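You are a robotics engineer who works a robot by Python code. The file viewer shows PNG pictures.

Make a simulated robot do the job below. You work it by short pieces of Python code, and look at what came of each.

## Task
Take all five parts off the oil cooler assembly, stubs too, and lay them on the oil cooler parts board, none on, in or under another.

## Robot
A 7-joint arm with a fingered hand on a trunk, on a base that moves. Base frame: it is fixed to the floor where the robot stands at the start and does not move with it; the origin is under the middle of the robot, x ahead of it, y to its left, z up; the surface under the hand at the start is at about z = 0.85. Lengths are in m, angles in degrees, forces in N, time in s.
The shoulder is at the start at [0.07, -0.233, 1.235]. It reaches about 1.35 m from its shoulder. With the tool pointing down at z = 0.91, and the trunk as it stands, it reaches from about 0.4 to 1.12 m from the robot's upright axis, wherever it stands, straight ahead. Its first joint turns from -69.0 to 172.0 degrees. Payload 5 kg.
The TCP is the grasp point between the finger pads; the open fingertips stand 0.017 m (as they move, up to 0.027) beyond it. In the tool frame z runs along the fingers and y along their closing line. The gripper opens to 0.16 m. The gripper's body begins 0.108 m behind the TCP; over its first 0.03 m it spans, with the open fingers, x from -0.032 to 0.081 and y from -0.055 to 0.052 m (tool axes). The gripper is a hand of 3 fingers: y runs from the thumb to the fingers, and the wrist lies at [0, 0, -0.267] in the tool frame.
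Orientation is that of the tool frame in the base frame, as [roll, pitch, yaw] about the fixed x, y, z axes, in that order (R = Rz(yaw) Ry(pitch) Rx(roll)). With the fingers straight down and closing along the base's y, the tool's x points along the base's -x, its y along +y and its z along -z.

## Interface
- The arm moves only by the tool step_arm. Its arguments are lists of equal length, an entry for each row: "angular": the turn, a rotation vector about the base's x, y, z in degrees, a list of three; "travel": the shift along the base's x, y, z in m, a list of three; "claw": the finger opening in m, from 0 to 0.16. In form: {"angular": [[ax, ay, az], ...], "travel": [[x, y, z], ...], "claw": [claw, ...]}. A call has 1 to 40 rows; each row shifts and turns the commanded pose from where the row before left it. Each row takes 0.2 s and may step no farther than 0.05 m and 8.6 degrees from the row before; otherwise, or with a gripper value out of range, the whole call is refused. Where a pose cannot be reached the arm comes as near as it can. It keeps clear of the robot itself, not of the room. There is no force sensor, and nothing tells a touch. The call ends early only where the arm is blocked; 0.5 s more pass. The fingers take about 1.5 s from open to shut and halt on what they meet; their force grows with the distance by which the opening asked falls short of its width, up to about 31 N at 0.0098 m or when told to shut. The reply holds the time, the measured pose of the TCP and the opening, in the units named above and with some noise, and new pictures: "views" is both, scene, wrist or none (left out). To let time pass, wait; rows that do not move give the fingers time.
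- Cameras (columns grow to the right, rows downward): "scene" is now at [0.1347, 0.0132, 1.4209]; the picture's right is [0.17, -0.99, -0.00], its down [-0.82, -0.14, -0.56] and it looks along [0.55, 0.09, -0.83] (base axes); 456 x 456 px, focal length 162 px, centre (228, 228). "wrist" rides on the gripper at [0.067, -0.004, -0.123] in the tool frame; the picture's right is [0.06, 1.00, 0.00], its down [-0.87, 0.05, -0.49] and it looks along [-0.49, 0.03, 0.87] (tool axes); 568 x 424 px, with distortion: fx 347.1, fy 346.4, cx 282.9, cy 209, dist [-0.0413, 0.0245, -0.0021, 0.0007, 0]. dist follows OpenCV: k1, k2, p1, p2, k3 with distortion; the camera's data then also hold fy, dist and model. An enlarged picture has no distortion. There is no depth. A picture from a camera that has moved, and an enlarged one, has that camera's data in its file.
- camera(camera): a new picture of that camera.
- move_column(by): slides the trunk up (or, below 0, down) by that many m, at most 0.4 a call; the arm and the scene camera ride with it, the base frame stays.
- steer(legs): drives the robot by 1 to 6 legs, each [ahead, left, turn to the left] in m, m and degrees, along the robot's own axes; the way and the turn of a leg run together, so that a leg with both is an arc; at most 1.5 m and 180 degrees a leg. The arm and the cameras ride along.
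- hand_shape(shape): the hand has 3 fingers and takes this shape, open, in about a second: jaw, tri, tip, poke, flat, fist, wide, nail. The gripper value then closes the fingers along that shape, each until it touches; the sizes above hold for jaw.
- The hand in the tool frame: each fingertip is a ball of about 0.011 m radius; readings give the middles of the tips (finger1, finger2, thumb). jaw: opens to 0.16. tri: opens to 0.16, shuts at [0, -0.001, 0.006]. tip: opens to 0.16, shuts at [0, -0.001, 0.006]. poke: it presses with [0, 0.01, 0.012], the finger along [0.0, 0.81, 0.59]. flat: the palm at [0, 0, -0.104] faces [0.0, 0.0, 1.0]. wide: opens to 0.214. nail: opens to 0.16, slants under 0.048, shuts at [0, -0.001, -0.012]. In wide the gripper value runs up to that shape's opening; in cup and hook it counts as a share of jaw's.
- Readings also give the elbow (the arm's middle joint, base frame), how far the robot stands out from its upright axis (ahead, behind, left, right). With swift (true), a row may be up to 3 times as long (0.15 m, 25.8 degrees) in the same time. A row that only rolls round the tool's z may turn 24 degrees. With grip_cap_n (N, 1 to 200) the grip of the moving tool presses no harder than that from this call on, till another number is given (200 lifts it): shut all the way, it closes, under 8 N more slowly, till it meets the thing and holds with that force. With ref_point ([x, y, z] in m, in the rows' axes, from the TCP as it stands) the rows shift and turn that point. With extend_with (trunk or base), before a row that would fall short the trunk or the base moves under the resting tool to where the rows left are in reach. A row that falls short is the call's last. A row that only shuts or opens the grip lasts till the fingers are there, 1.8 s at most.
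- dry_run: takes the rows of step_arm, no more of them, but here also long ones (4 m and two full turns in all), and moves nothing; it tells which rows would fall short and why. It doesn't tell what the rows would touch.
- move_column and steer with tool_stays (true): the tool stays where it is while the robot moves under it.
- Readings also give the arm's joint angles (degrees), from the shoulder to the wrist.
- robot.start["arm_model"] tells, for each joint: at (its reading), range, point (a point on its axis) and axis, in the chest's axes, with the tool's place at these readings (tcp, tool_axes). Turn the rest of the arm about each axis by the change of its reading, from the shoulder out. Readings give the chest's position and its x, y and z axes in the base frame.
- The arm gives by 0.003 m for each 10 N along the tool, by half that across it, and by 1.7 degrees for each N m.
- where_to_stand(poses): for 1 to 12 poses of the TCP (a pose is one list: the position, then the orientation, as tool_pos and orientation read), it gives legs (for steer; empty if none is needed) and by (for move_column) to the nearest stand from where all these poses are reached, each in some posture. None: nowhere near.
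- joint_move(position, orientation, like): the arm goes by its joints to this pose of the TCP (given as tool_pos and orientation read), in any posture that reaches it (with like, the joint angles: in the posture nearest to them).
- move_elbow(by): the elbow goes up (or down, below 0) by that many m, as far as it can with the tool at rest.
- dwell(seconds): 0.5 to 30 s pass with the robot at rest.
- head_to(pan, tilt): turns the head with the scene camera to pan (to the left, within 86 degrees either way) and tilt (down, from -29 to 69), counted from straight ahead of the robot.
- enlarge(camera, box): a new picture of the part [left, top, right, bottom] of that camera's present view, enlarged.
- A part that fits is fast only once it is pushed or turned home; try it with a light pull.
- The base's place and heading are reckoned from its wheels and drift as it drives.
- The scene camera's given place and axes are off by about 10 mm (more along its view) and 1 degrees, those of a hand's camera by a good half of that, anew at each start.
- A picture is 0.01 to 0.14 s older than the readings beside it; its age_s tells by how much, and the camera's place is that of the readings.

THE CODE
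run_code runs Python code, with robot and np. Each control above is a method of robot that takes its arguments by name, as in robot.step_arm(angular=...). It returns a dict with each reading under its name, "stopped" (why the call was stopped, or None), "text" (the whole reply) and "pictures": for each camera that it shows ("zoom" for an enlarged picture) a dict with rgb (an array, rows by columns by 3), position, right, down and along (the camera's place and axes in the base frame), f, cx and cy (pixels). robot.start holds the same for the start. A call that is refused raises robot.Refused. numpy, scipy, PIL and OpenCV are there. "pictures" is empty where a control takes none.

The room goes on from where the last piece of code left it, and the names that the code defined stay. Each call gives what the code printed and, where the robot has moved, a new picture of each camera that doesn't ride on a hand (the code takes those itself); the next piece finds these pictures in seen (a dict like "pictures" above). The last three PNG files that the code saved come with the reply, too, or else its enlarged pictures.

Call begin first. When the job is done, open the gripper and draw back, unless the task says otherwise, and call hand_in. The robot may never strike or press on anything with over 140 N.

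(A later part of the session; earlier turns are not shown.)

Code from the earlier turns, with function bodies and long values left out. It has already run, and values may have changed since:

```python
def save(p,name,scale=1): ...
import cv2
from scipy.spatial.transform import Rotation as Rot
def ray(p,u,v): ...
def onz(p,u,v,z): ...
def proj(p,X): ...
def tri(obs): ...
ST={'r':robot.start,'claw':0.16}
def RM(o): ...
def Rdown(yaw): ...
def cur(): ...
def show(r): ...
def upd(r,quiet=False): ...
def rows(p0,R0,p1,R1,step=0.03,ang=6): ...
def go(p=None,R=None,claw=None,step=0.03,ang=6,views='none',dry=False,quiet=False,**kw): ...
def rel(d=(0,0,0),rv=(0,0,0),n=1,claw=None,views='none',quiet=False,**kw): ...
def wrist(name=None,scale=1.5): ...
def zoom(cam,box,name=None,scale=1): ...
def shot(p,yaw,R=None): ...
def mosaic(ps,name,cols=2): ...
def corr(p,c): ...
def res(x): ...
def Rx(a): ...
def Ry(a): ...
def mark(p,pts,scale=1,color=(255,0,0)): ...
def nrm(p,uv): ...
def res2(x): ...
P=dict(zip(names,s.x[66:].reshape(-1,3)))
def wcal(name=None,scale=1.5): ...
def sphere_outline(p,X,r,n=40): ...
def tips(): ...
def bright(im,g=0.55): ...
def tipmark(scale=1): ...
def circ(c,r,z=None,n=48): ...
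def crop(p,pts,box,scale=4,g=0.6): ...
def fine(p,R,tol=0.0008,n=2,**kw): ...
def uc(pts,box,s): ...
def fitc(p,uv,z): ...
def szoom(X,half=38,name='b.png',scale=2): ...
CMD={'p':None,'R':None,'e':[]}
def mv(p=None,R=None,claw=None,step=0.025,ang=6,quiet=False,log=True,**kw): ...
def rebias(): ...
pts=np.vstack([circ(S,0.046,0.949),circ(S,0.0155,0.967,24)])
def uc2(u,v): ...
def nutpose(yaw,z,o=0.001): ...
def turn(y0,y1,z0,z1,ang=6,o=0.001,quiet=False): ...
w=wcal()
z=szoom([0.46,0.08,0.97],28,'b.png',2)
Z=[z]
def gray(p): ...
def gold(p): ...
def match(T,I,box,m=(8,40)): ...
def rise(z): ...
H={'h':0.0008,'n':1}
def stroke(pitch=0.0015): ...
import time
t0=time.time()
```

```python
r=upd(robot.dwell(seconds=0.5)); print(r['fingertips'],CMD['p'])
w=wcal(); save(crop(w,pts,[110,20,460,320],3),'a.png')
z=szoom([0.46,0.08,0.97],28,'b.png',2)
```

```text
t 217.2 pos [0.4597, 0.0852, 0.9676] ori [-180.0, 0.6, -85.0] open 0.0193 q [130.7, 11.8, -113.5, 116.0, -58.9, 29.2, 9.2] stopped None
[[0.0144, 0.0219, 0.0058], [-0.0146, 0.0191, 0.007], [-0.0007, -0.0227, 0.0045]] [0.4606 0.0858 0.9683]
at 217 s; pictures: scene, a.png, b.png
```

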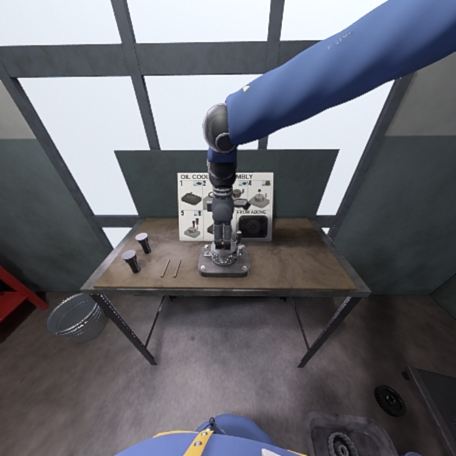

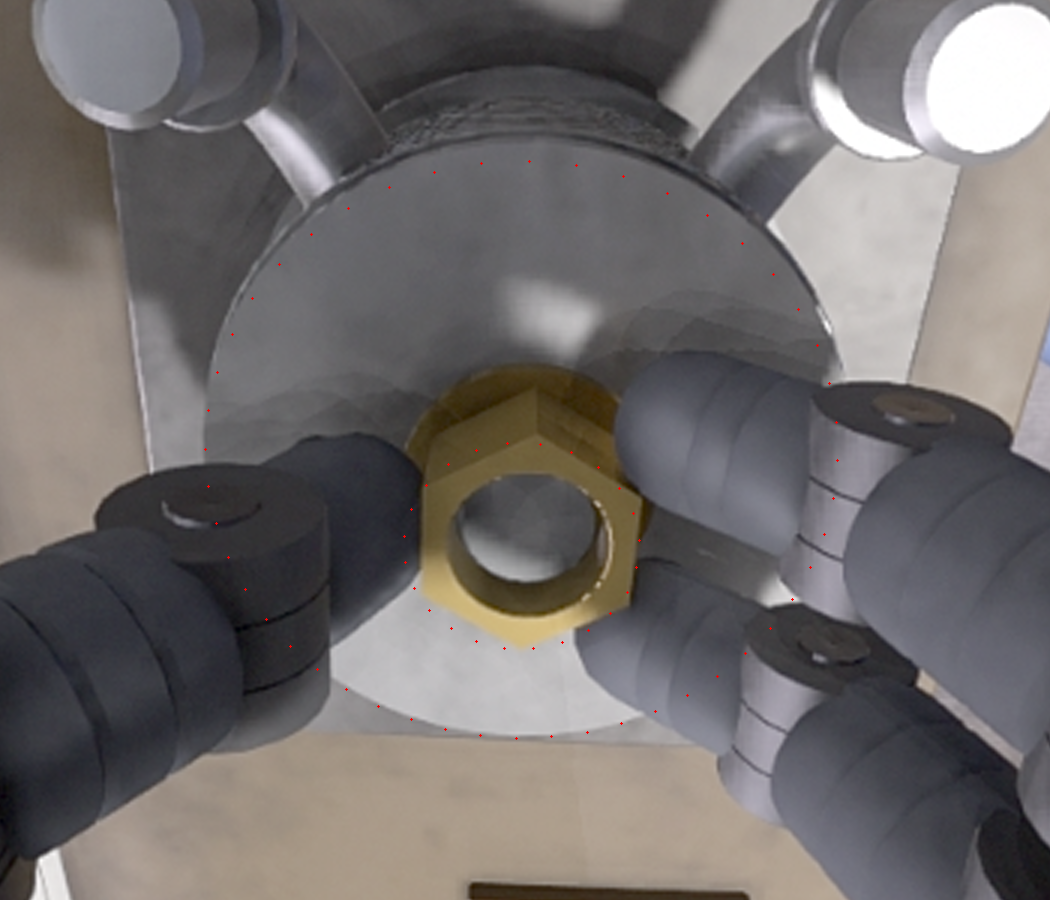

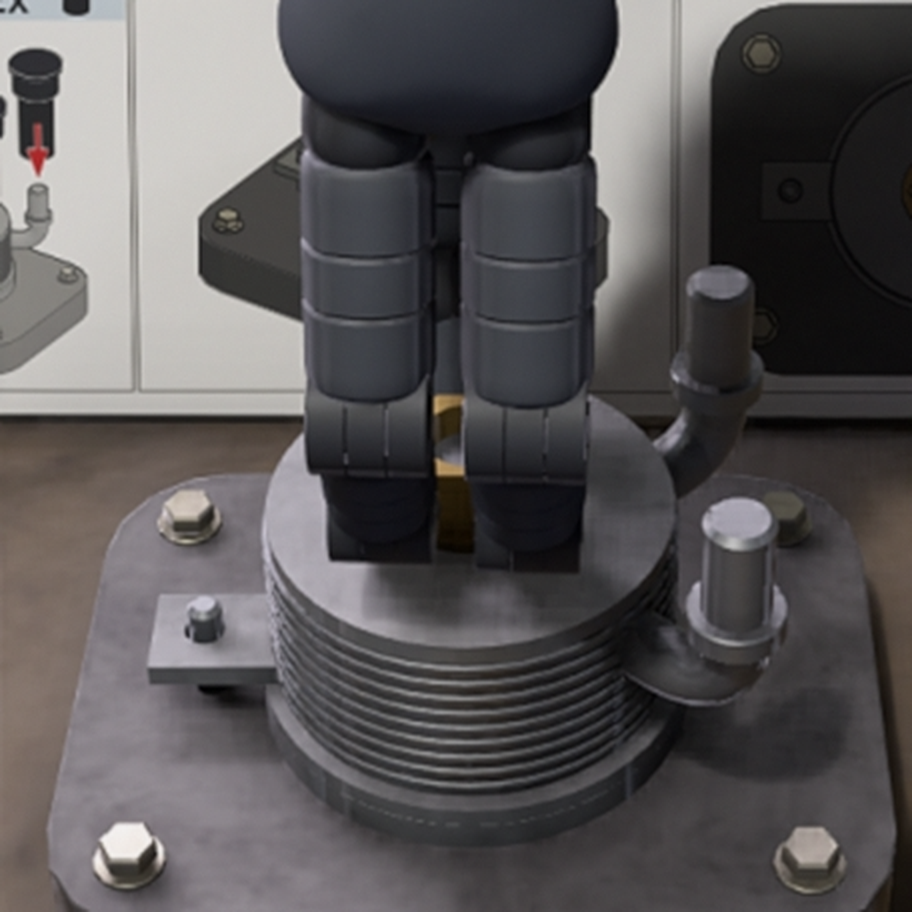

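```python
def grip():
    mv(claw=0.0,quiet=True,log=False); r=upd(robot.dwell(seconds=1.0),True); return r['opening']
def finish(z0,o0,pitch=0.0015):
    r=turn(95,275,z0,z0+pitch/2+0.0005,ang=7.5)
    if r['stopped']: return False
    mv(claw=0.04,quiet=True,log=False); robot.dwell(seconds=0.5); mv(*nutpose(275,1.005+H['h']),step=0.012,quiet=True,log=False)
    turn(275,185,1.005+H['h'],1.005+H['h'],ang=8.4,quiet=True)
    z=szoom([0.46,0.08,0.97],28,None); Z.append(z); h,n,c=rise(z); H['n']+=1
    print('stroke',H['n'],'grip',o0,'rise mm',round(h+0.8,2),np.round(n,2),np.round(c,2))
    H['h']=0.0008+h/1000; return n[2]>0.85
def stroke():
    z0=0.968+H['h']
    turn(185,95,CMD['p'][2],1.0+H['h'],ang=8.4,quiet=True)
    mv(*nutpose(95,z0),step=0.008,quiet=True,log=False)
    o0=grip()
    if not 0.012<o0<0.023: print('odd grip',o0); return False
    return finish(z0,o0)
t0=time.time()
if finish(CMD['p'][2],grip()):
    for i in range(2):
        if not stroke(): break
print(time.time()-t0)
mosaic([{'rgb':np.asarray(z['rgb'])[130:430,100:420]} for z in Z[-4:]],'a.png',4)
```

```text
t 223.9 yaw 275 err mm [ 0.2 -1.3 -2.8] deg [-0.91  0.12 -0.  ] open 0.0191 q [144.9, 2.8, -131.0, 117.1, -35.2, 34.9, -164.3]
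stroke 2 grip 0.0204 rise mm 1.22 [ 0.   -0.44  0.99] [0.   0.34 0.99]
t 241.3 yaw 275 err mm [ 0.2 -1.1 -0.8] deg [-0.8  -0.07  0.1 ] open 0.0183 q [144.6, 3.4, -130.2, 117.1, -36.3, 34.7, -164.7]
stroke 3 grip 0.0186 rise mm 1.83 [ 0.   -1.5   0.98] [0.   0.39 0.99]
t 258.3 yaw 275 err mm [-0.6  0.9  1.1] deg [-0.26 -0.42 -0.2 ] open 0.0194 q [144.3, 3.9, -129.6, 117.3, -36.8, 34.2, -164.5]
stroke 4 grip 0.0199 rise mm 2.55 [ 0.   -2.31  0.97] [0.   0.92 0.99]
91.76797938346863
at 264 s; pictures: scene, a.png
```

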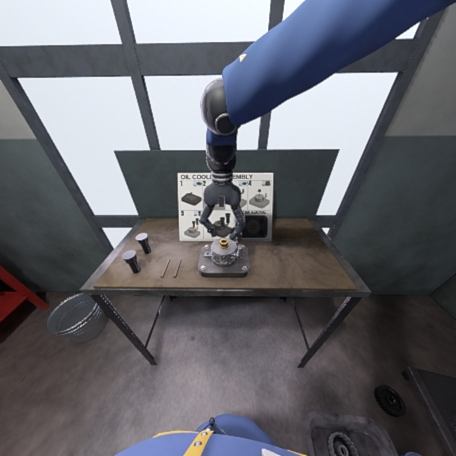

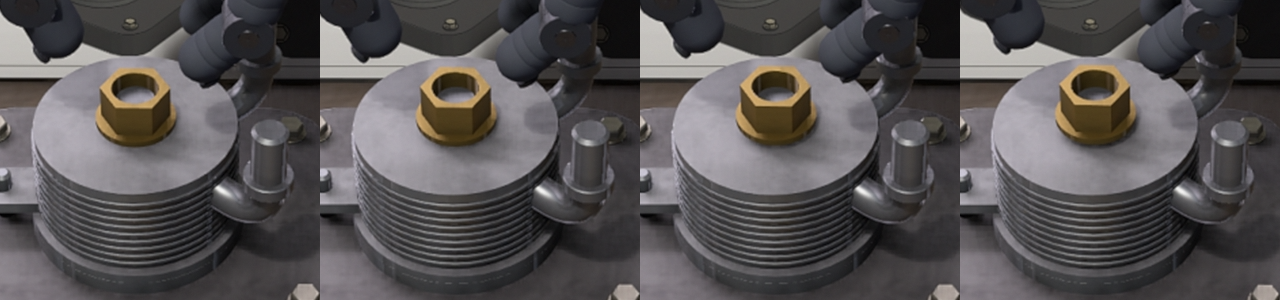

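```python
def shift(a,b,box,m=10):
    l,t,r,bb=box; A=cv2.resize(gray(a),None,fx=3,fy=3,interpolation=cv2.INTER_CUBIC);B=cv2.resize(gray(b),None,fx=3,fy=3,interpolation=cv2.INTER_CUBIC)
    res=cv2.matchTemplate(B[3*(t-m):3*(bb+m),3*(l-m):3*(r+m)],A[3*t:3*bb,3*l:3*r],cv2.TM_CCOEFF_NORMED)
    _,s,_,(x,y)=cv2.minMaxLoc(res); return np.array([x/3-m,y/3-m,s])
PT=[]
def pulltest():
    robot.dwell(seconds=0.5); a=wrist(); p=CMD['p'].copy()
    mv(p+[0,0,0.003],step=0.001,quiet=True,log=False); robot.dwell(seconds=0.5); b=wrist(); PT.append((a,b))
    s1=shift(a,b,(170,275,228,335)); s2=shift(a,b,(266,135,312,178))
    m=-(s1[1]-1.28*s2[1]); print('  pull: nipple',np.round(s1,2),'nut',np.round(s2,2),'metric',round(m,2))
    if m>2.5: return True
    mv(p,step=0.0015,quiet=True,log=False); return False
def finish(z0,o0,pitch=0.0015):
    r=turn(95,275,z0,z0+pitch/2+0.0005,ang=8.3)
    if r['stopped']: return False
    if pulltest(): print('seems free'); return False
    mv(claw=0.04,quiet=True,log=False); robot.dwell(seconds=0.5); mv(*nutpose(275,1.005+H['h']),step=0.012,quiet=True,log=False)
    turn(275,185,1.005+H['h'],1.005+H['h'],ang=8.4,quiet=True)
    z=szoom([0.46,0.08,0.97],28,None); Z.append(z); h,n,c=rise(z); H['n']+=1
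    print('stroke',H['n'],'grip',o0,'rise mm',round(h+0.8,2),np.round(n,2),np.round(c,2))
    H['h']=0.0008+h/1000; return n[2]>0.85
t0=time.time()
for i in range(3):
    if not stroke(): break
print(time.time()-t0)
mosaic([{'rgb':np.asarray(z['rgb'])[130:430,100:420]} for z in Z[-4:]],'a.png',4); mosaic(list(PT[-1]),'b.png')
```

```text
t 274.9 yaw 275 err mm [ 0.4 -0.5  0.3] deg [-0.08 -0.21  0.1 ] open 0.0187 q [144.1, 4.3, -129.3, 117.2, -37.2, 34.4, -165.0]
  pull: nipple [ 0.33 -0.67  0.99] nut [ 0.   -0.33  0.99] metric 0.24
stroke 5 grip 0.0201 rise mm 3.17 [ 0.   -3.16  0.96] [0.   1.22 0.99]
t 294.2 yaw 275 err mm [-1.4 -1.   1.9] deg [-0.43  0.26  0.3 ] open 0.0181 q [143.6, 4.5, -128.7, 116.8, -38.3, 35.0, -165.6]
  pull: nipple [ 0.67 -0.67  0.99] nut [ 0.   -0.33  0.99] metric 0.24
stroke 6 grip 0.018 rise mm 3.85 [ 0.   -5.05  0.94] [0.   0.6  0.99]
t 313.7 yaw 275 err mm [-0.8 -0.2  3.4] deg [-0.42  0.16  0.2 ] open 0.0192 q [143.2, 5.0, -127.8, 116.7, -39.6, 34.9, -165.9]
  pull: nipple [ 0.67 -1.    0.99] nut [ 0.   -0.67  0.99] metric 0.15
stroke 7 grip 0.0194 rise mm 4.36 [ 0.   -5.68  0.93] [0.   0.92 0.99]
103.71094083786011
at 322 s; pictures: scene, a.png, b.png
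```

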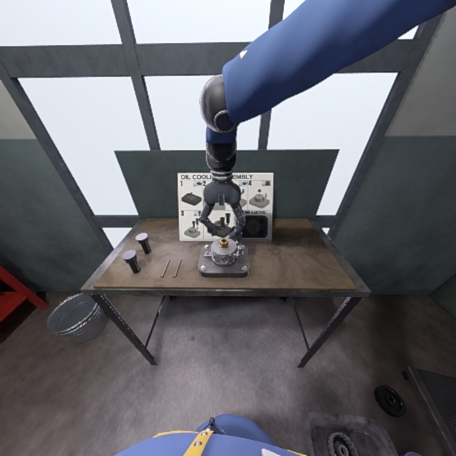

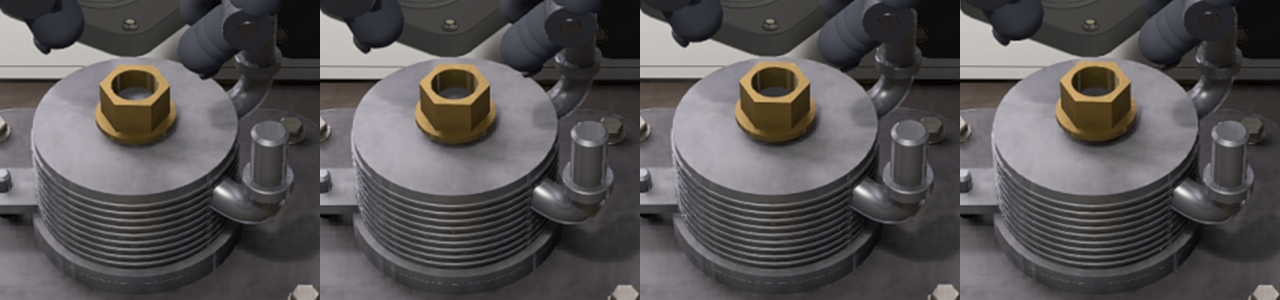

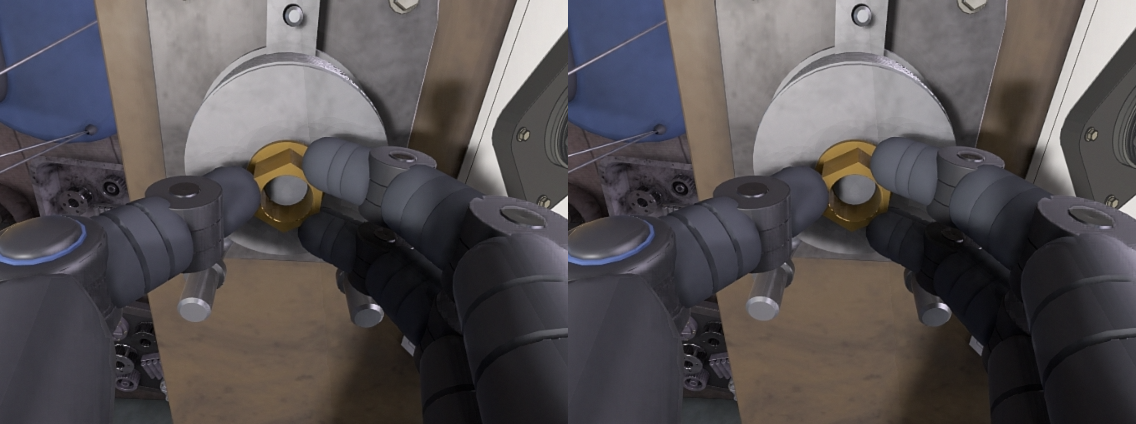

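```python
def err():
    pm,Rm=cur(); return np.r_[pm-CMD['p'],(Rm*CMD['R'].inv()).as_rotvec(degrees=True)]
def stroke():
    z0=0.9678+H['h']; es=[err()]
    turn(185,140,CMD['p'][2],1.002+H['h'],ang=8.4,quiet=True); es.append(err())
    turn(140,95,CMD['p'][2],1.0+H['h'],ang=8.4,quiet=True); es.append(err())
    mv(*nutpose(95,z0+0.012),step=0.01,quiet=True,log=False); es.append(err())
    e=np.mean(es,0); print('  free-air err',np.round(e[:3]*1000,1),np.round(e[3:],2))
    CMD['p']=CMD['p']+e[:3]*[0.5,0.5,0.9]
    mv(*nutpose(95,z0),step=0.005,quiet=True,log=False)
    o0=grip()
    if not 0.012<o0<0.023: print('odd grip',o0); return False
    return finish(z0,o0)
for i in range(3):
    if not stroke(): break
mosaic([{'rgb':np.asarray(z['rgb'])[130:430,100:420]} for z in Z[-4:]],'a.png',4); mosaic(list(PT[-1]),'b.png')
```

```text
free-air err [-0.1 -1.1  4.7] [ 0.38  0.37 -0.15]
t 334.3 yaw 275 err mm [ 0.4 -0.6  0.1] deg [-0.59 -0.15  0.2 ] open 0.02 q [142.9, 4.7, -127.8, 116.8, -40.0, 34.4, -166.0]
  pull: nipple [ 0.67 -0.67  0.99] nut [ 0.33 -0.33  0.99] metric 0.24
stroke 8 grip 0.0213 rise mm 5.07 [ 0.   -8.1   0.92] [ 0.   -0.2   0.99]
  free-air err [ 0.5 -0.4  2. ] [0.35 0.34 0.  ]
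t 354.4 yaw 275 err mm [ 0.6 -0.1  1.6] deg [-0.62  0.25  0.2 ] open 0.019 q [142.6, 5.2, -127.2, 116.5, -40.7, 35.0, -166.4]
  pull: nipple [ 1.33 -2.67  0.94] nut [ 0.   -0.33  0.99] metric 2.24
stroke 9 grip 0.0193 rise mm 5.13 [ 0.   -7.69  0.91] [0.   0.31 0.99]
  free-air err [ 0.1 -0.4  2. ] [ 0.35  0.31 -0.13]
t 375.4 yaw 275 err mm [ 1.  -6.5 -1.5] deg [-0.61  0.05 -0.4 ] open 0.0139 q [142.0, 5.6, -126.7, 116.8, -41.9, 34.3, -166.2]
  pull: nipple [ 0.67 -1.33  0.97] nut [-1.   -2.33  0.84] metric -1.65
stroke 10 grip 0.0177 rise mm 12.38 [ -8.   -21.37   0.38] [-8.    0.06  0.92]
at 385 s; pictures: scene, a.png, b.png
```

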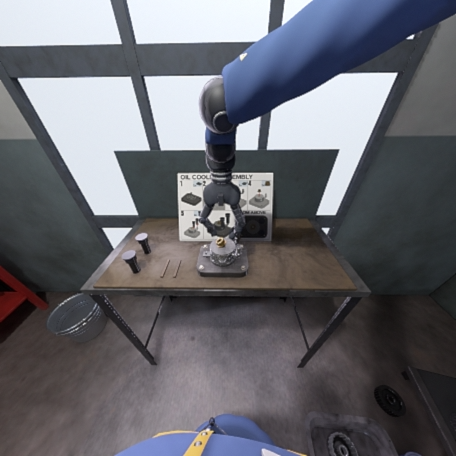

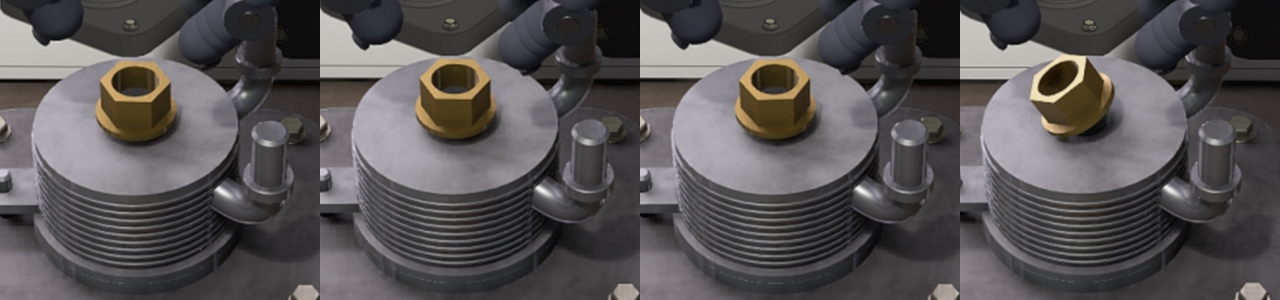

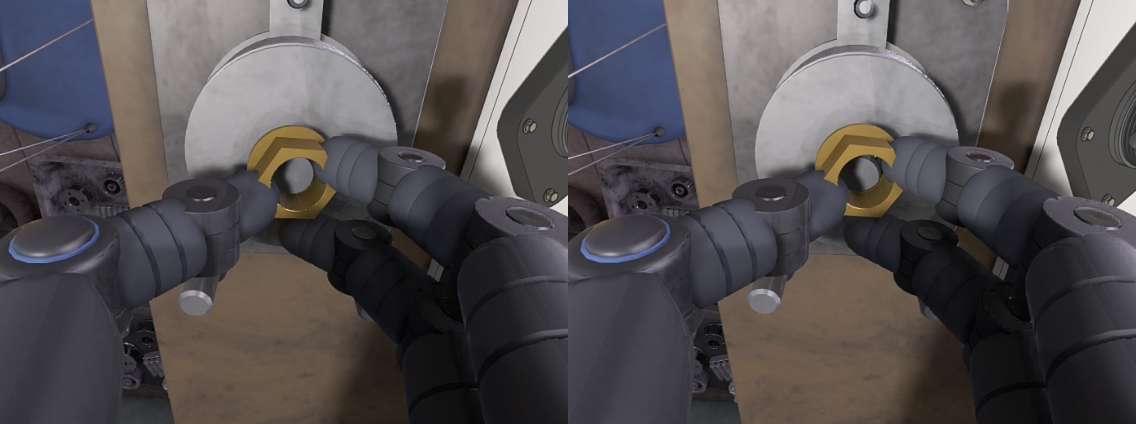

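```python
r=upd(robot.dwell(seconds=1.0)); print(r['text']); print(CMD['p'],err())
w=wcal(); pts2=np.vstack([pts,np.array([P[k] for k in ('FL','FR','BL','BR','pin')])]); save(crop(w,pts2,[110,0,460,320],3),'a.png')
z=szoom([0.46,0.08,0.97],20,'b.png',2)
mosaic([Z[-2],Z[-1]],'c.png')
```

```text
t 386.0 pos [0.4601, 0.0876, 1.0096] ori [-179.7, 0.6, 4.9] open 0.0404 q [137.1, 10.5, -116.7, 114.5, -54.7, 35.7, -80.8] stopped None
clock: 386.0
tool_pos: [0.4601, 0.0876, 1.0096]
orientation: [-179.7, 0.6, 4.9]
opening: 0.0404
shape: jaw
fingertips: [[0.0156, 0.0311, 0.0062], [-0.0154, 0.0306, 0.006], [0.0, -0.0321, 0.0048]]
joint angles: [137.1, 10.5, -116.7, 114.5, -54.7, 35.7, -80.8]
elbow: [0.3199, -0.3033, 1.5356]
trunk travel left (down, up): [-0.526, 0.414]
robot x, y, heading: [-0.1404, -0.0003, -0.1]
stands out: [0.69, 0.28, 0.28, 0.395]
chest position: [-0.1347, -0.0035, 1.1361]
chest axes: [[1.0, -0.0005, -0.004], [0.0005, 1.0, 0.0019], [0.004, -0.0019, 1.0]]
head pan, tilt: [7.0, 34.9]
[0.4595 0.0867 1.0101] [ 0.0006  0.0009 -0.0005  0.2471  0.6236 -0.1016]
at 386 s; pictures: scene, a.png, b.png, c.png
```

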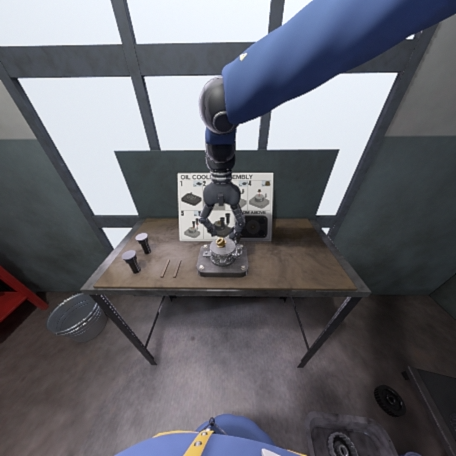

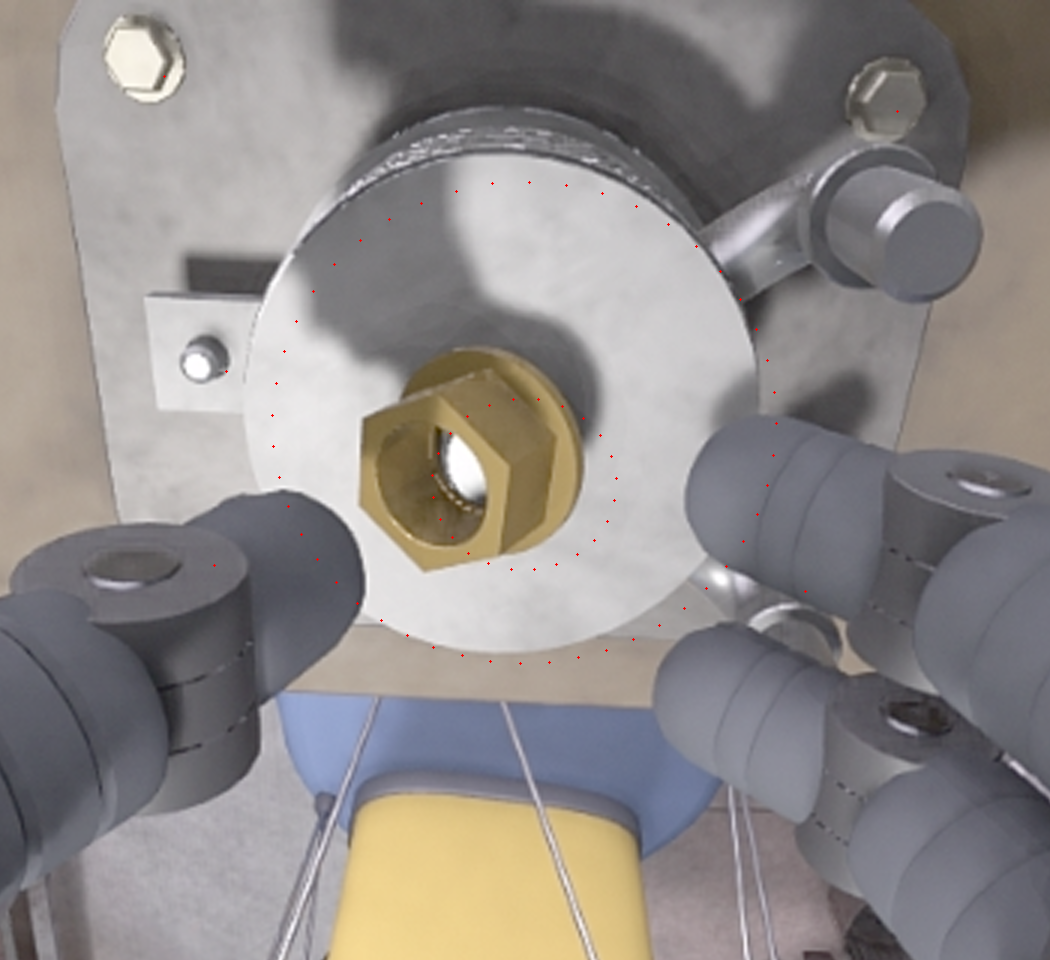

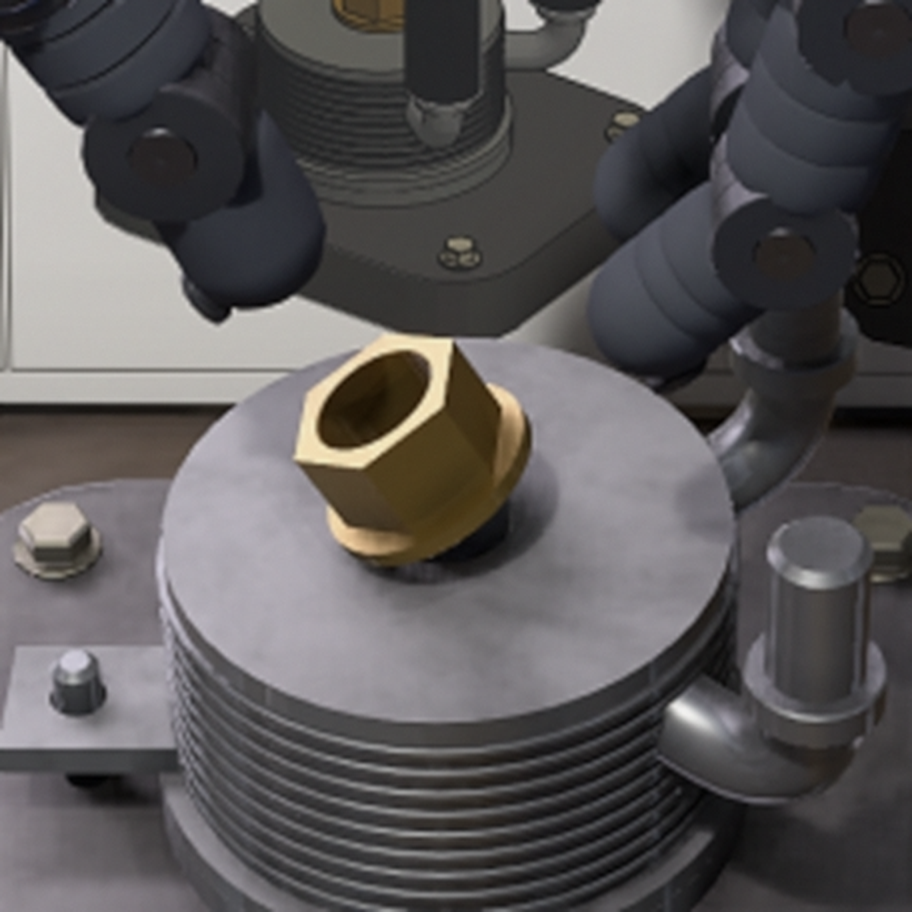

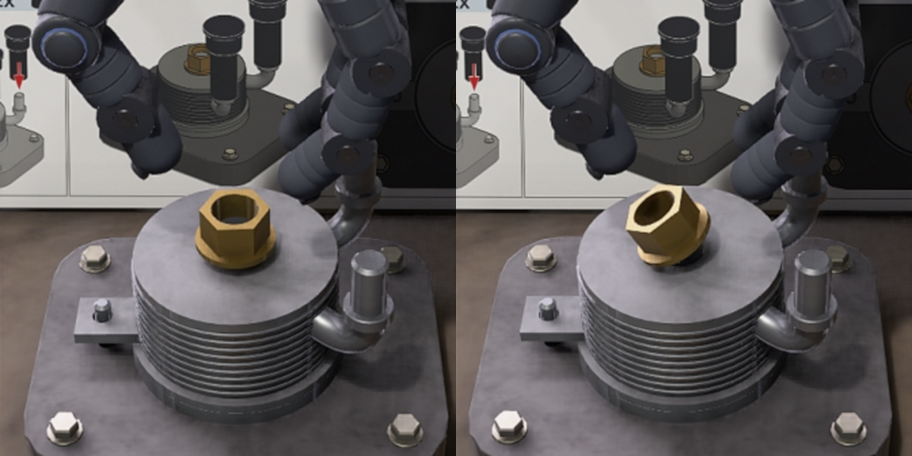

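```python
N=[w]
mv([0.46,0.10,1.03],Rdown(185),log=False)
mv([0.46,0.11,1.03],Rdown(260),ang=8,log=False); upd(robot.dwell(seconds=0.5),True); N.append(wcal())
mv([0.46,0.09,1.03],Rdown(180),ang=8,log=False)
mv([0.46,0.08,1.03],Rdown(95),ang=8,log=False); upd(robot.dwell(seconds=0.5),True); N.append(wcal())
mv([0.44,0.11,1.03],Rdown(10),ang=8,log=False); upd(robot.dwell(seconds=0.5),True); N.append(wcal())
for i,n in enumerate('abc'): save(crop(N[i+1],np.array([[0,0,-5.]]),[170,40,400,270],4),n+'.png')
```

```text
t 386.7 cmd [0.46 0.1  1.03] err mm [ 0.2 -0.4 -0.7] deg [ 0.24  0.72 -0.  ] open 0.0404 q [138.1, 9.6, -115.7, 112.9, -55.5, 37.8, -80.9]
t 389.1 cmd [0.46 0.11 1.03] err mm [0.3 0.6 0.3] deg [-0.26  0.25 -0.  ] open 0.0404 q [144.4, 5.3, -123.2, 113.0, -44.2, 40.4, -152.0]
t 392.1 cmd [0.46 0.09 1.03] err mm [0.4 1.1 1.7] deg [ 0.   0.7 -0.1] open 0.0404 q [138.2, 10.5, -115.8, 113.4, -55.8, 37.8, -76.4]
t 394.8 cmd [0.46 0.08 1.03] err mm [ 0.   0.9 -0.7] deg [ 0.32 -0.17 -0.1 ] open 0.0404 q [132.0, 13.8, -107.9, 113.8, -66.1, 34.0, 6.0]
t 397.9 cmd [0.44 0.11 1.03] err mm [ 1.  -0.5  1. ] deg [ 0.03 -0.2  -0.2 ] open 0.0404 q [128.8, 11.8, -102.5, 113.7, -70.2, 32.5, 93.6]
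at 398 s; pictures: scene, a.png, b.png, c.png
```

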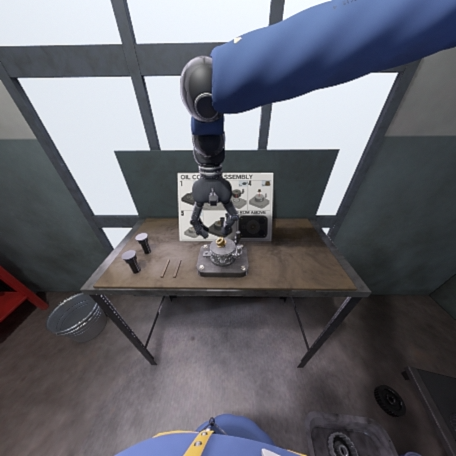

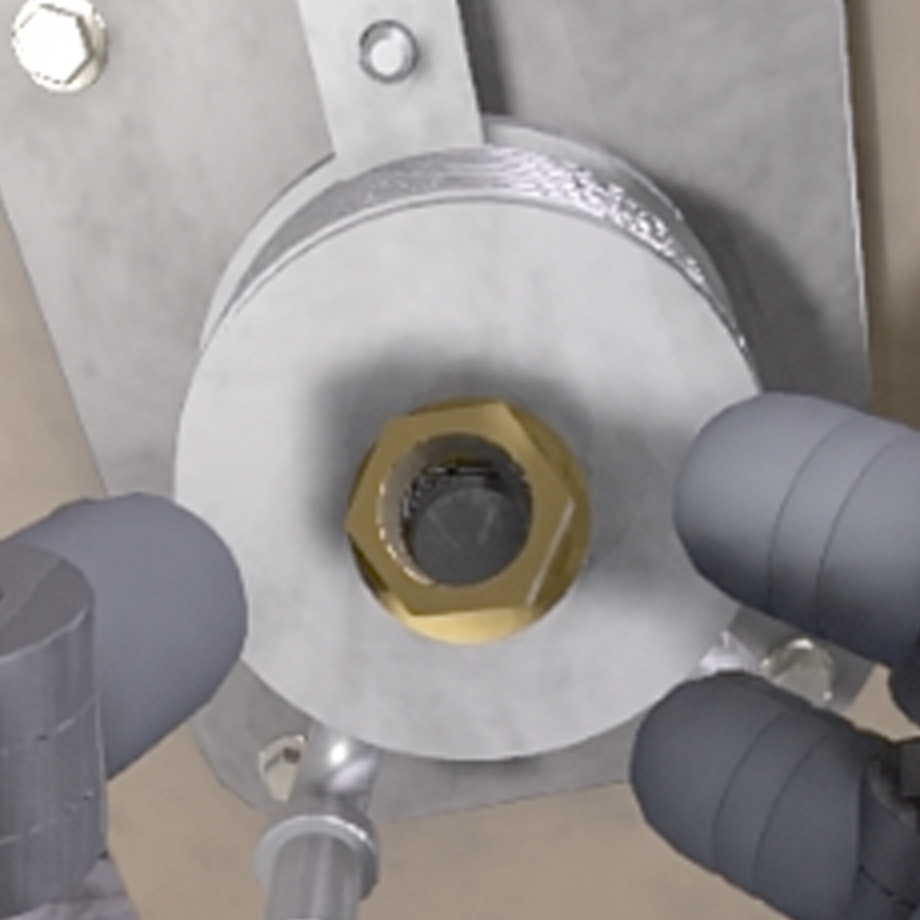

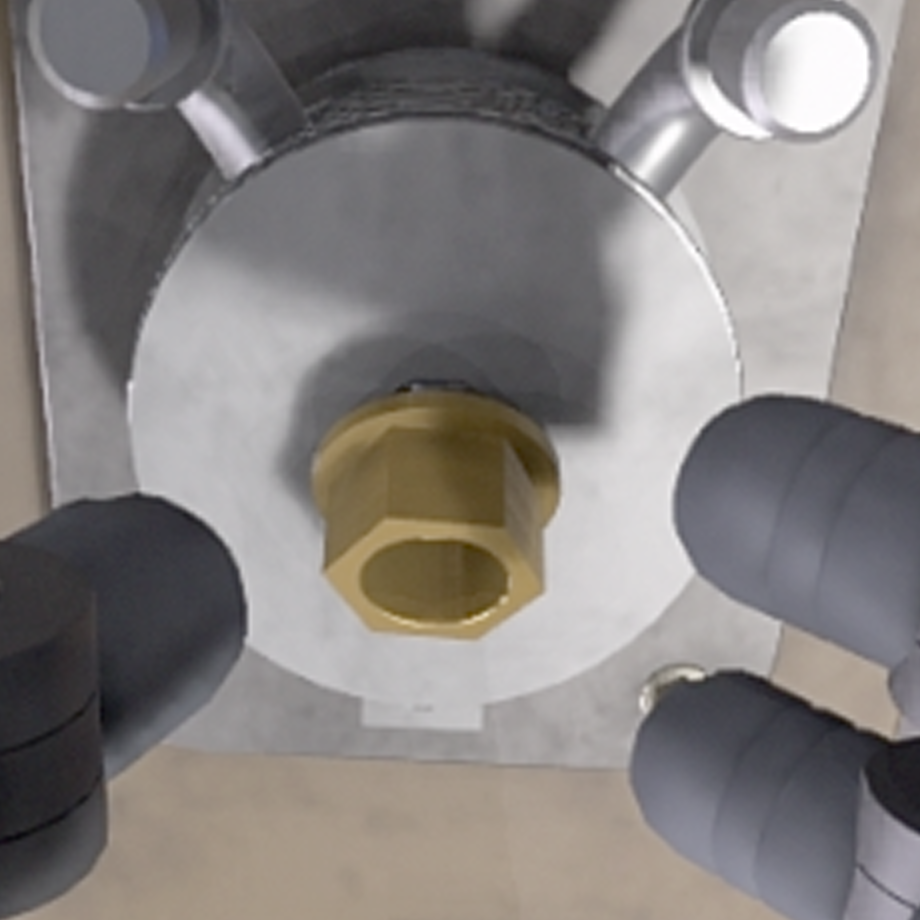

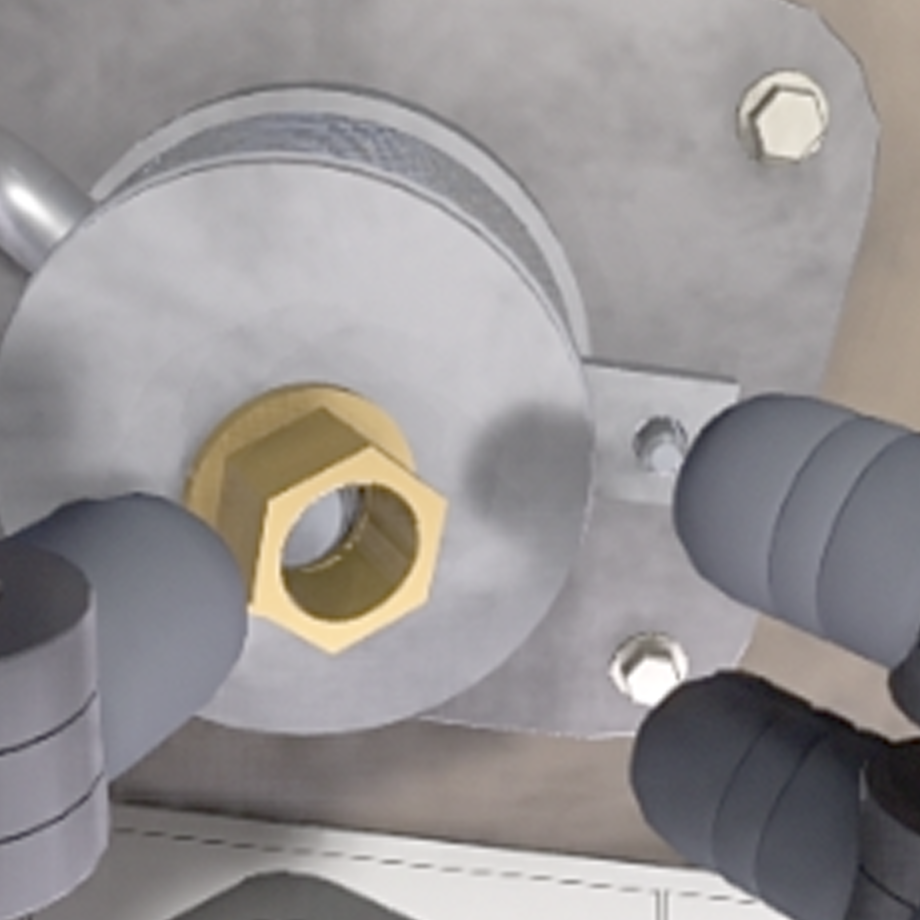

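```python
hv=[uc([(437,391),(362,417),(360,494),(428,571),(501,555),(511,465)],[110,0],3),
uc([(573,500),(502,401),(388,417),(345,525),(411,616),(528,605)],[170,40],4),
uc([(323,570),(372,631),(478,640),(544,591),(505,526),(386,517)],[170,40],4),
uc([(331,655),(427,603),(447,501),(372,444),(269,497),(250,608)],[170,40],4)]
HV=[]
for k in range(6):
    X,e=tri([(N[i],*hv[i][k]) for i in range(4)]); HV.append(X); print(X,np.abs(e).max())
HV=np.array(HV); hc=HV.mean(0); U,s_,Vt=np.linalg.svd(HV-hc); ax=Vt[2]*np.sign(Vt[2][2])
print('centre',hc,'axis',ax,'tilt',np.degrees(np.arccos(ax[2])),'dir',np.degrees(np.arctan2(ax[1],ax[0])),'R',np.linalg.norm(HV-hc,axis=1))
for k in range(6):
    f=(HV[k]+HV[(k+1)%6])/2-hc; print(k,f/np.linalg.norm(f))
# cooler top centre
c1=uc([(470,200),(175,490),(470,761),(200,350),(700,290)],[170,40],4)
c2=uc([(440,119),(130,410),(742,390),(340,697),(600,668)],[170,40],4)
for z in (0.946,0.949,0.952): print(z,fitc(N[1],c1,z),fitc(N[2],c2,z))
```

```text
[0.4757 0.1023 0.975 ] 3.2
[0.4676 0.1145 0.9679] 2.8
[0.4521 0.1139 0.9661] 3.4
[0.444  0.1012 0.9732] 2.7
[0.452  0.0894 0.9797] 2.6
[0.468  0.09   0.9812] 3.0
centre [0.4599 0.1019 0.9739] axis [-0.0812  0.4799  0.8736] tilt 29.123835924747464 dir 99.60305291137321 R [0.0159 0.0159 0.0163 0.0159 0.0159 0.0162]
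0 [ 0.8615  0.4768 -0.1744]
1 [-0.0049  0.874  -0.4858]
2 [-0.8587  0.4107 -0.3066]
3 [-0.8599 -0.4747  0.1876]
4 [ 0.0065 -0.8788  0.4772]
5 [ 0.8584 -0.4124  0.305 ]
0.946 [0.4624 0.0899 0.0477] [0.4596 0.0928 0.0477]
0.949 [0.4625 0.0911 0.047 ] [0.4597 0.0917 0.047 ]
0.952 [0.4626 0.0924 0.0463] [0.4598 0.0906 0.0463]
at 398 s; pictures: none, as the robot has not moved
```

```python
n3=(HV[3]+HV[4]-HV[0]-HV[1]); n3-=ax*(n3@ax); n3/=np.linalg.norm(n3)
Rn=Rot.from_matrix(np.stack([np.cross(n3,-ax),n3,-ax],1)); print(Rn.as_euler('xyz',degrees=True))
gn=hc-0.0007*ax-0.0015*n3
mv([0.46,0.11,1.04],Rdown(119),ang=8,log=False); es=[err()]
go_=robot.dry_run(angular=[list(map(float,(Rn*CMD['R'].inv()).as_rotvec(degrees=True)))],travel=[list(map(float,gn-CMD['p']))],claw=[0.04]); print(go_['text'])
mv(gn+0.06*ax,Rn,claw=0.042,log=False); es.append(err())
mv(gn+0.04*ax,Rn,step=0.01,log=False); es.append(err())
mv(gn+0.022*ax,Rn,step=0.006,log=False); es.append(err()); print(np.mean(es,0))
upd(robot.dwell(seconds=0.5),True)
w=wcal(); save(crop(w,HV,[110,20,460,320],3),'a.png')
z=szoom([0.46,0.09,0.98],28,'b.png',2)
```

```text
[168.2752 -26.8508 -55.7181]
t 401.9 cmd [0.46 0.11 1.04] err mm [0.2 0.6 1. ] deg [0.45 0.02 0.1 ] open 0.0404 q [137.4, 9.6, -113.3, 112.0, -57.8, 37.7, -15.4]
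every row is in reach
fingertips at the last pose, as now bent (base frame): [[0.442, 0.074, 0.981], [0.427, 0.096, 0.968], [0.489, 0.115, 0.964]]
t 403.9 cmd [0.4564 0.1311 1.0254] err mm [-0.1 -1.  -0.7] deg [ 0.47  0.29 -0.07] open 0.0418 q [141.3, -13.9, -118.5, 100.4, -77.5, 45.6, -27.9]
t 405.4 cmd [0.458  0.1215 1.0079] err mm [ 0.7 -0.1  0.8] deg [ 0.39  0.23 -0.17] open 0.0418 q [142.0, -14.1, -121.0, 102.5, -72.9, 45.2, -25.2]
t 406.5 cmd [0.4594 0.1128 0.9922] err mm [-1.2 -1.5  0.9] deg [0.3  0.18 0.03] open 0.0418 q [140.7, -13.6, -121.4, 103.7, -72.3, 43.5, -24.0]
[-0.0001 -0.0005  0.0005  0.4006  0.1813 -0.0282]
at 407 s; pictures: scene, a.png, b.png
```

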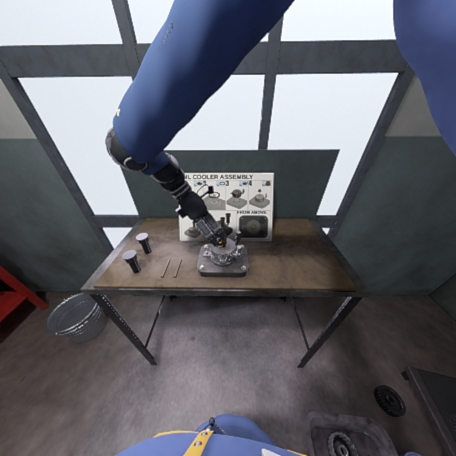

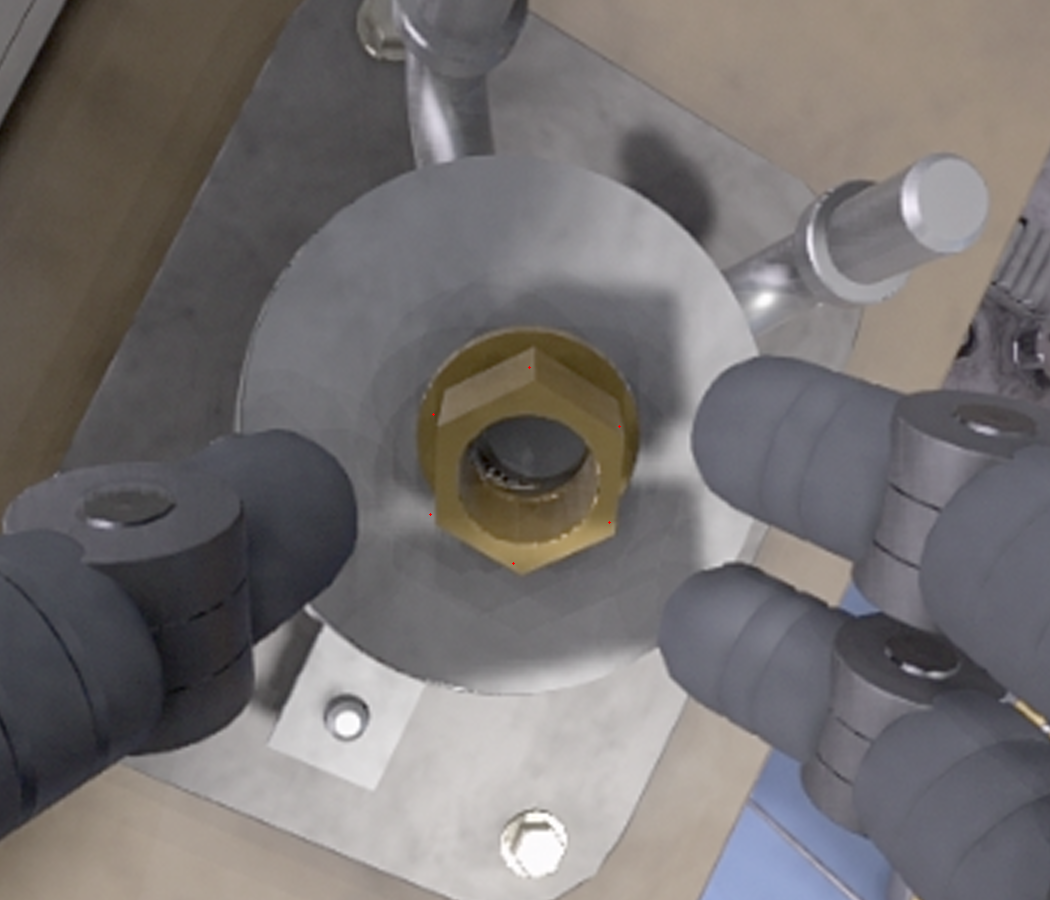

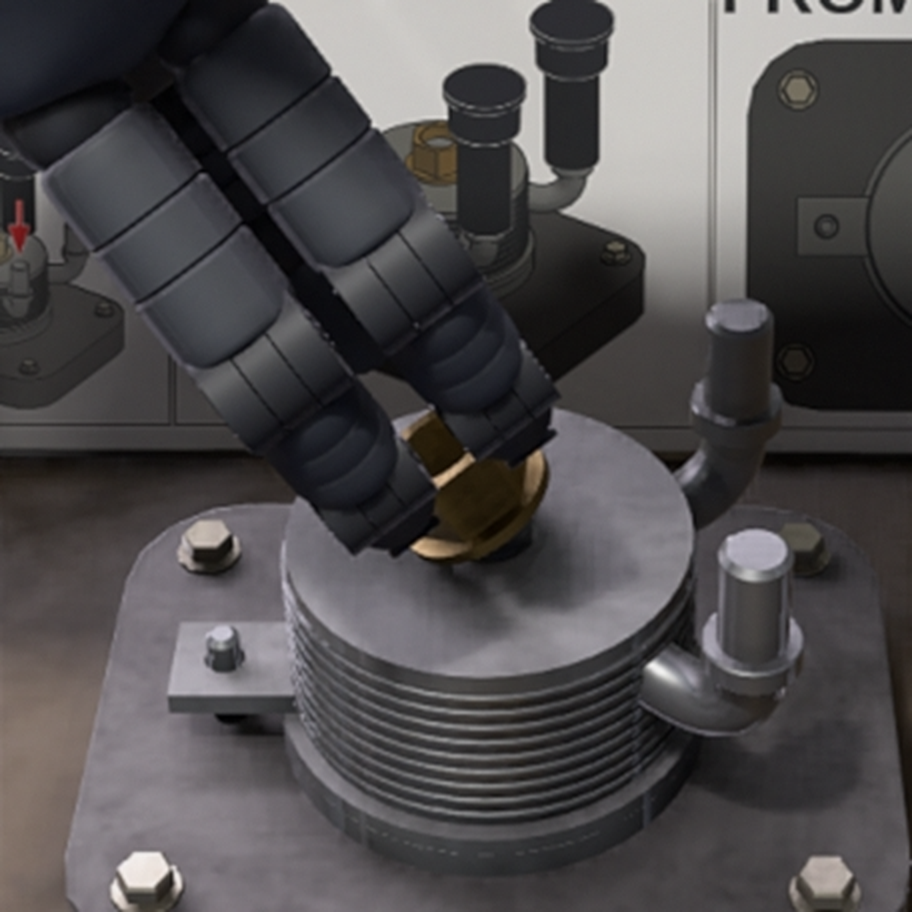

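```python
gn2=gn+Rn.apply([-0.0008,0,0])-0.0005*ax
mv(gn2,Rn,step=0.004,log=False)
mv(claw=0.032,log=False); robot.dwell(seconds=0.5)
mv(claw=0.0,log=False,grip_cap_n=8); upd(robot.dwell(seconds=1.5)); print(ST['r']['fingertips'])
w=wcal(); save(crop(w,HV,[110,20,460,320],3),'a.png')
z=szoom([0.46,0.09,0.98],28,'b.png',2)
```

```text
t 408.7 cmd [0.4609 0.1026 0.9722] err mm [-1.8 -0.9  3.1] deg [ 0.22  0.12 -0.17] open 0.0418 q [139.1, -12.9, -121.8, 105.1, -71.6, 41.4, -22.5]
t 409.7 cmd [0.4609 0.1026 0.9722] err mm [-1.6 -0.6  2.9] deg [ 0.22  0.12 -0.17] open 0.0304 q [139.1, -12.9, -121.9, 105.1, -71.6, 41.4, -22.5]
t 411.3 cmd [0.4609 0.1026 0.9722] err mm [-1.4 -0.4  2.8] deg [ 0.22  0.12 -0.17] open 0.0181 q [139.1, -12.9, -121.9, 105.1, -71.6, 41.4, -22.5]
t 412.8 pos [0.4594, 0.1022, 0.975] ori [168.3, -26.6, -55.9] open 0.018 q [139.1, -12.9, -121.8, 105.1, -71.6, 41.4, -22.5] stopped None
[[0.0145, 0.0241, 0.0058], [-0.0153, 0.0173, 0.0063], [0.0005, -0.0201, 0.005]]
at 413 s; pictures: scene, a.png, b.png
```

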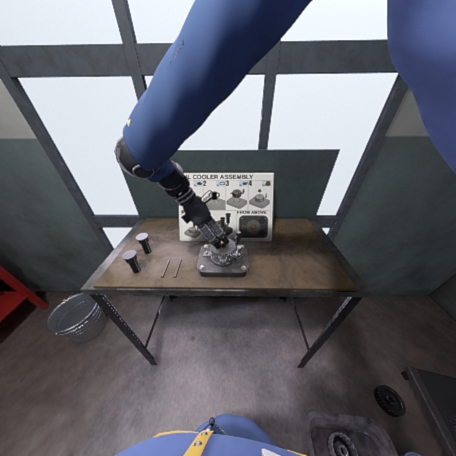

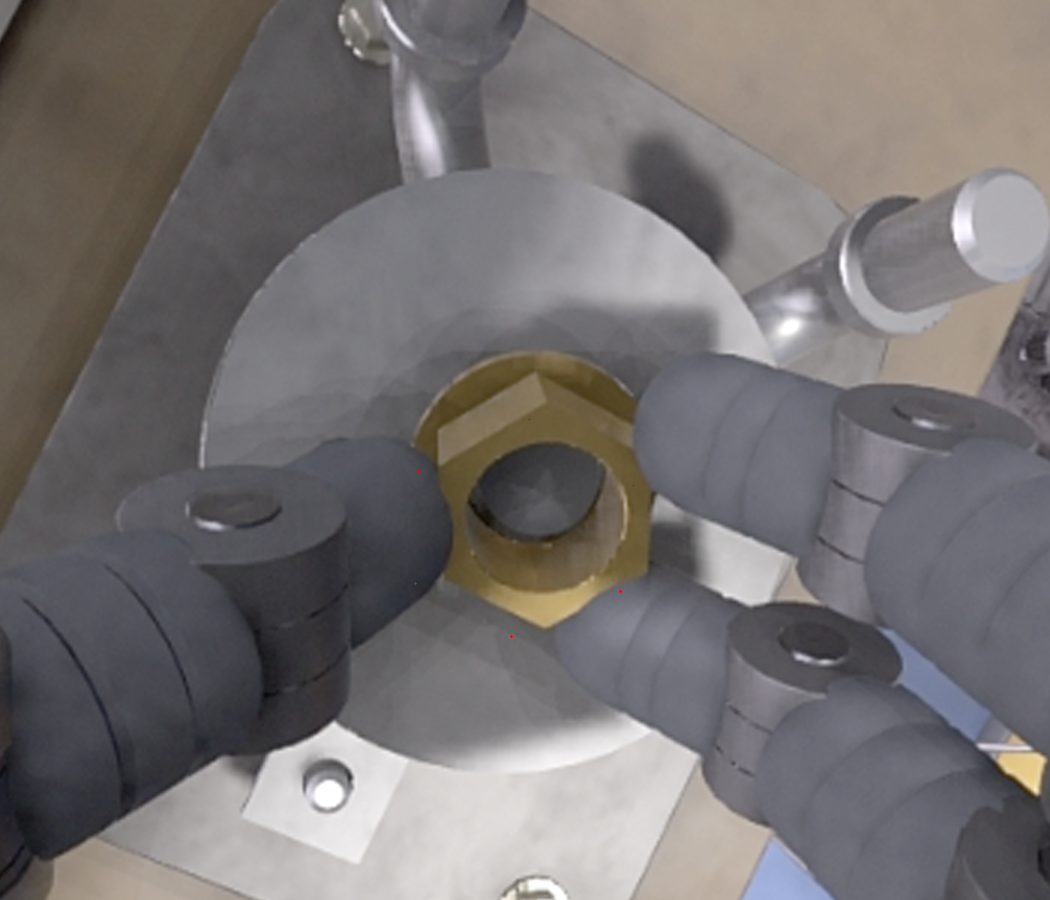

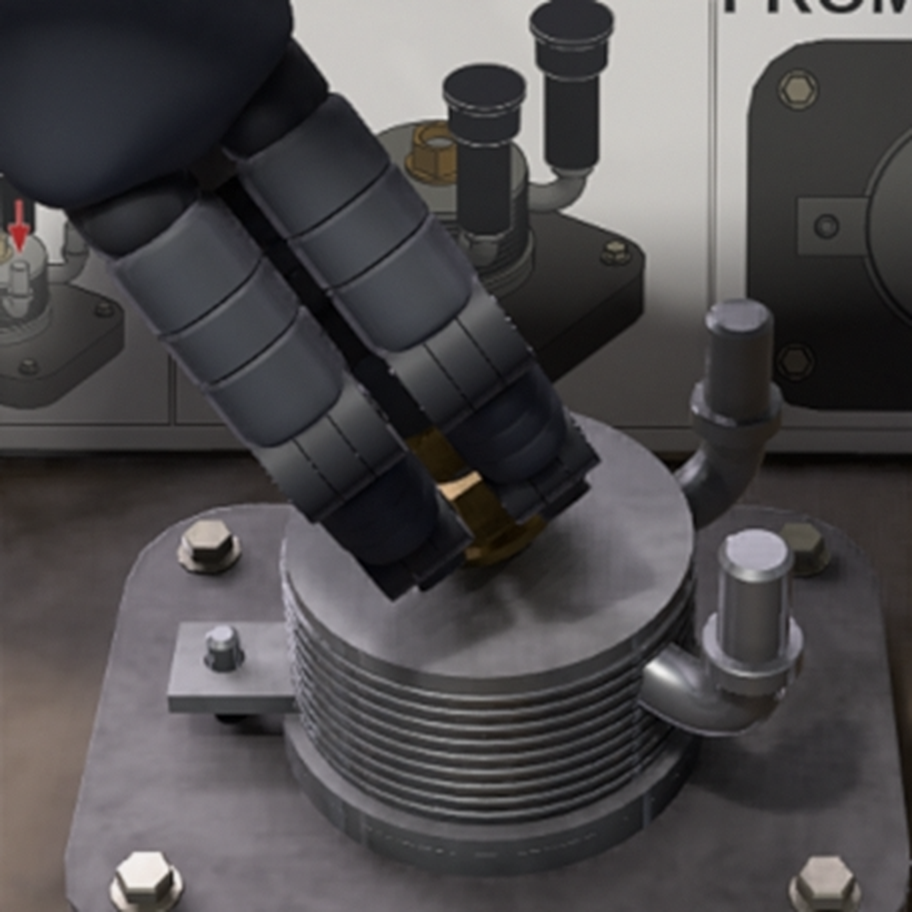

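```python
mv(claw=0.029,log=False); robot.dwell(seconds=0.8)
mv(CMD['p']-0.0035*ax+0.0008*n3,step=0.0012,log=False)
w=wcal(); save(crop(w,HV,[110,20,460,320],2),'c.png')
mv(claw=0.0,log=False,grip_cap_n=8); upd(robot.dwell(seconds=1.5)); print(ST['r']['fingertips'])
w=wcal(); save(crop(w,HV,[110,20,460,320],3),'a.png')
```

```text
t 414.1 cmd [0.4609 0.1026 0.9722] err mm [-1.7 -0.7  2.9] deg [ 0.22  0.12 -0.17] open 0.029 q [139.1, -12.9, -121.9, 105.1, -71.6, 41.4, -22.5]
t 415.8 cmd [0.4605 0.1006 0.9693] err mm [-1.3 -0.9  3. ] deg [ 0.27  0.05 -0.13] open 0.0295 q [138.9, -12.7, -121.9, 105.3, -71.5, 41.1, -22.3]
t 416.7 cmd [0.4605 0.1006 0.9693] err mm [-0.6 -0.5  3.4] deg [ 0.22  0.12 -0.17] open 0.0232 q [138.9, -12.7, -121.9, 105.4, -71.5, 41.1, -22.3]
t 418.2 pos [0.46, 0.1003, 0.9726] ori [168.3, -26.6, -55.9] open 0.0213 q [138.9, -12.7, -121.9, 105.3, -71.5, 41.1, -22.3] stopped None
[[0.0155, 0.024, 0.006], [-0.0151, 0.0182, 0.0056], [0.0003, -0.0192, 0.0037]]
at 418 s; pictures: scene, c.png, a.png
```

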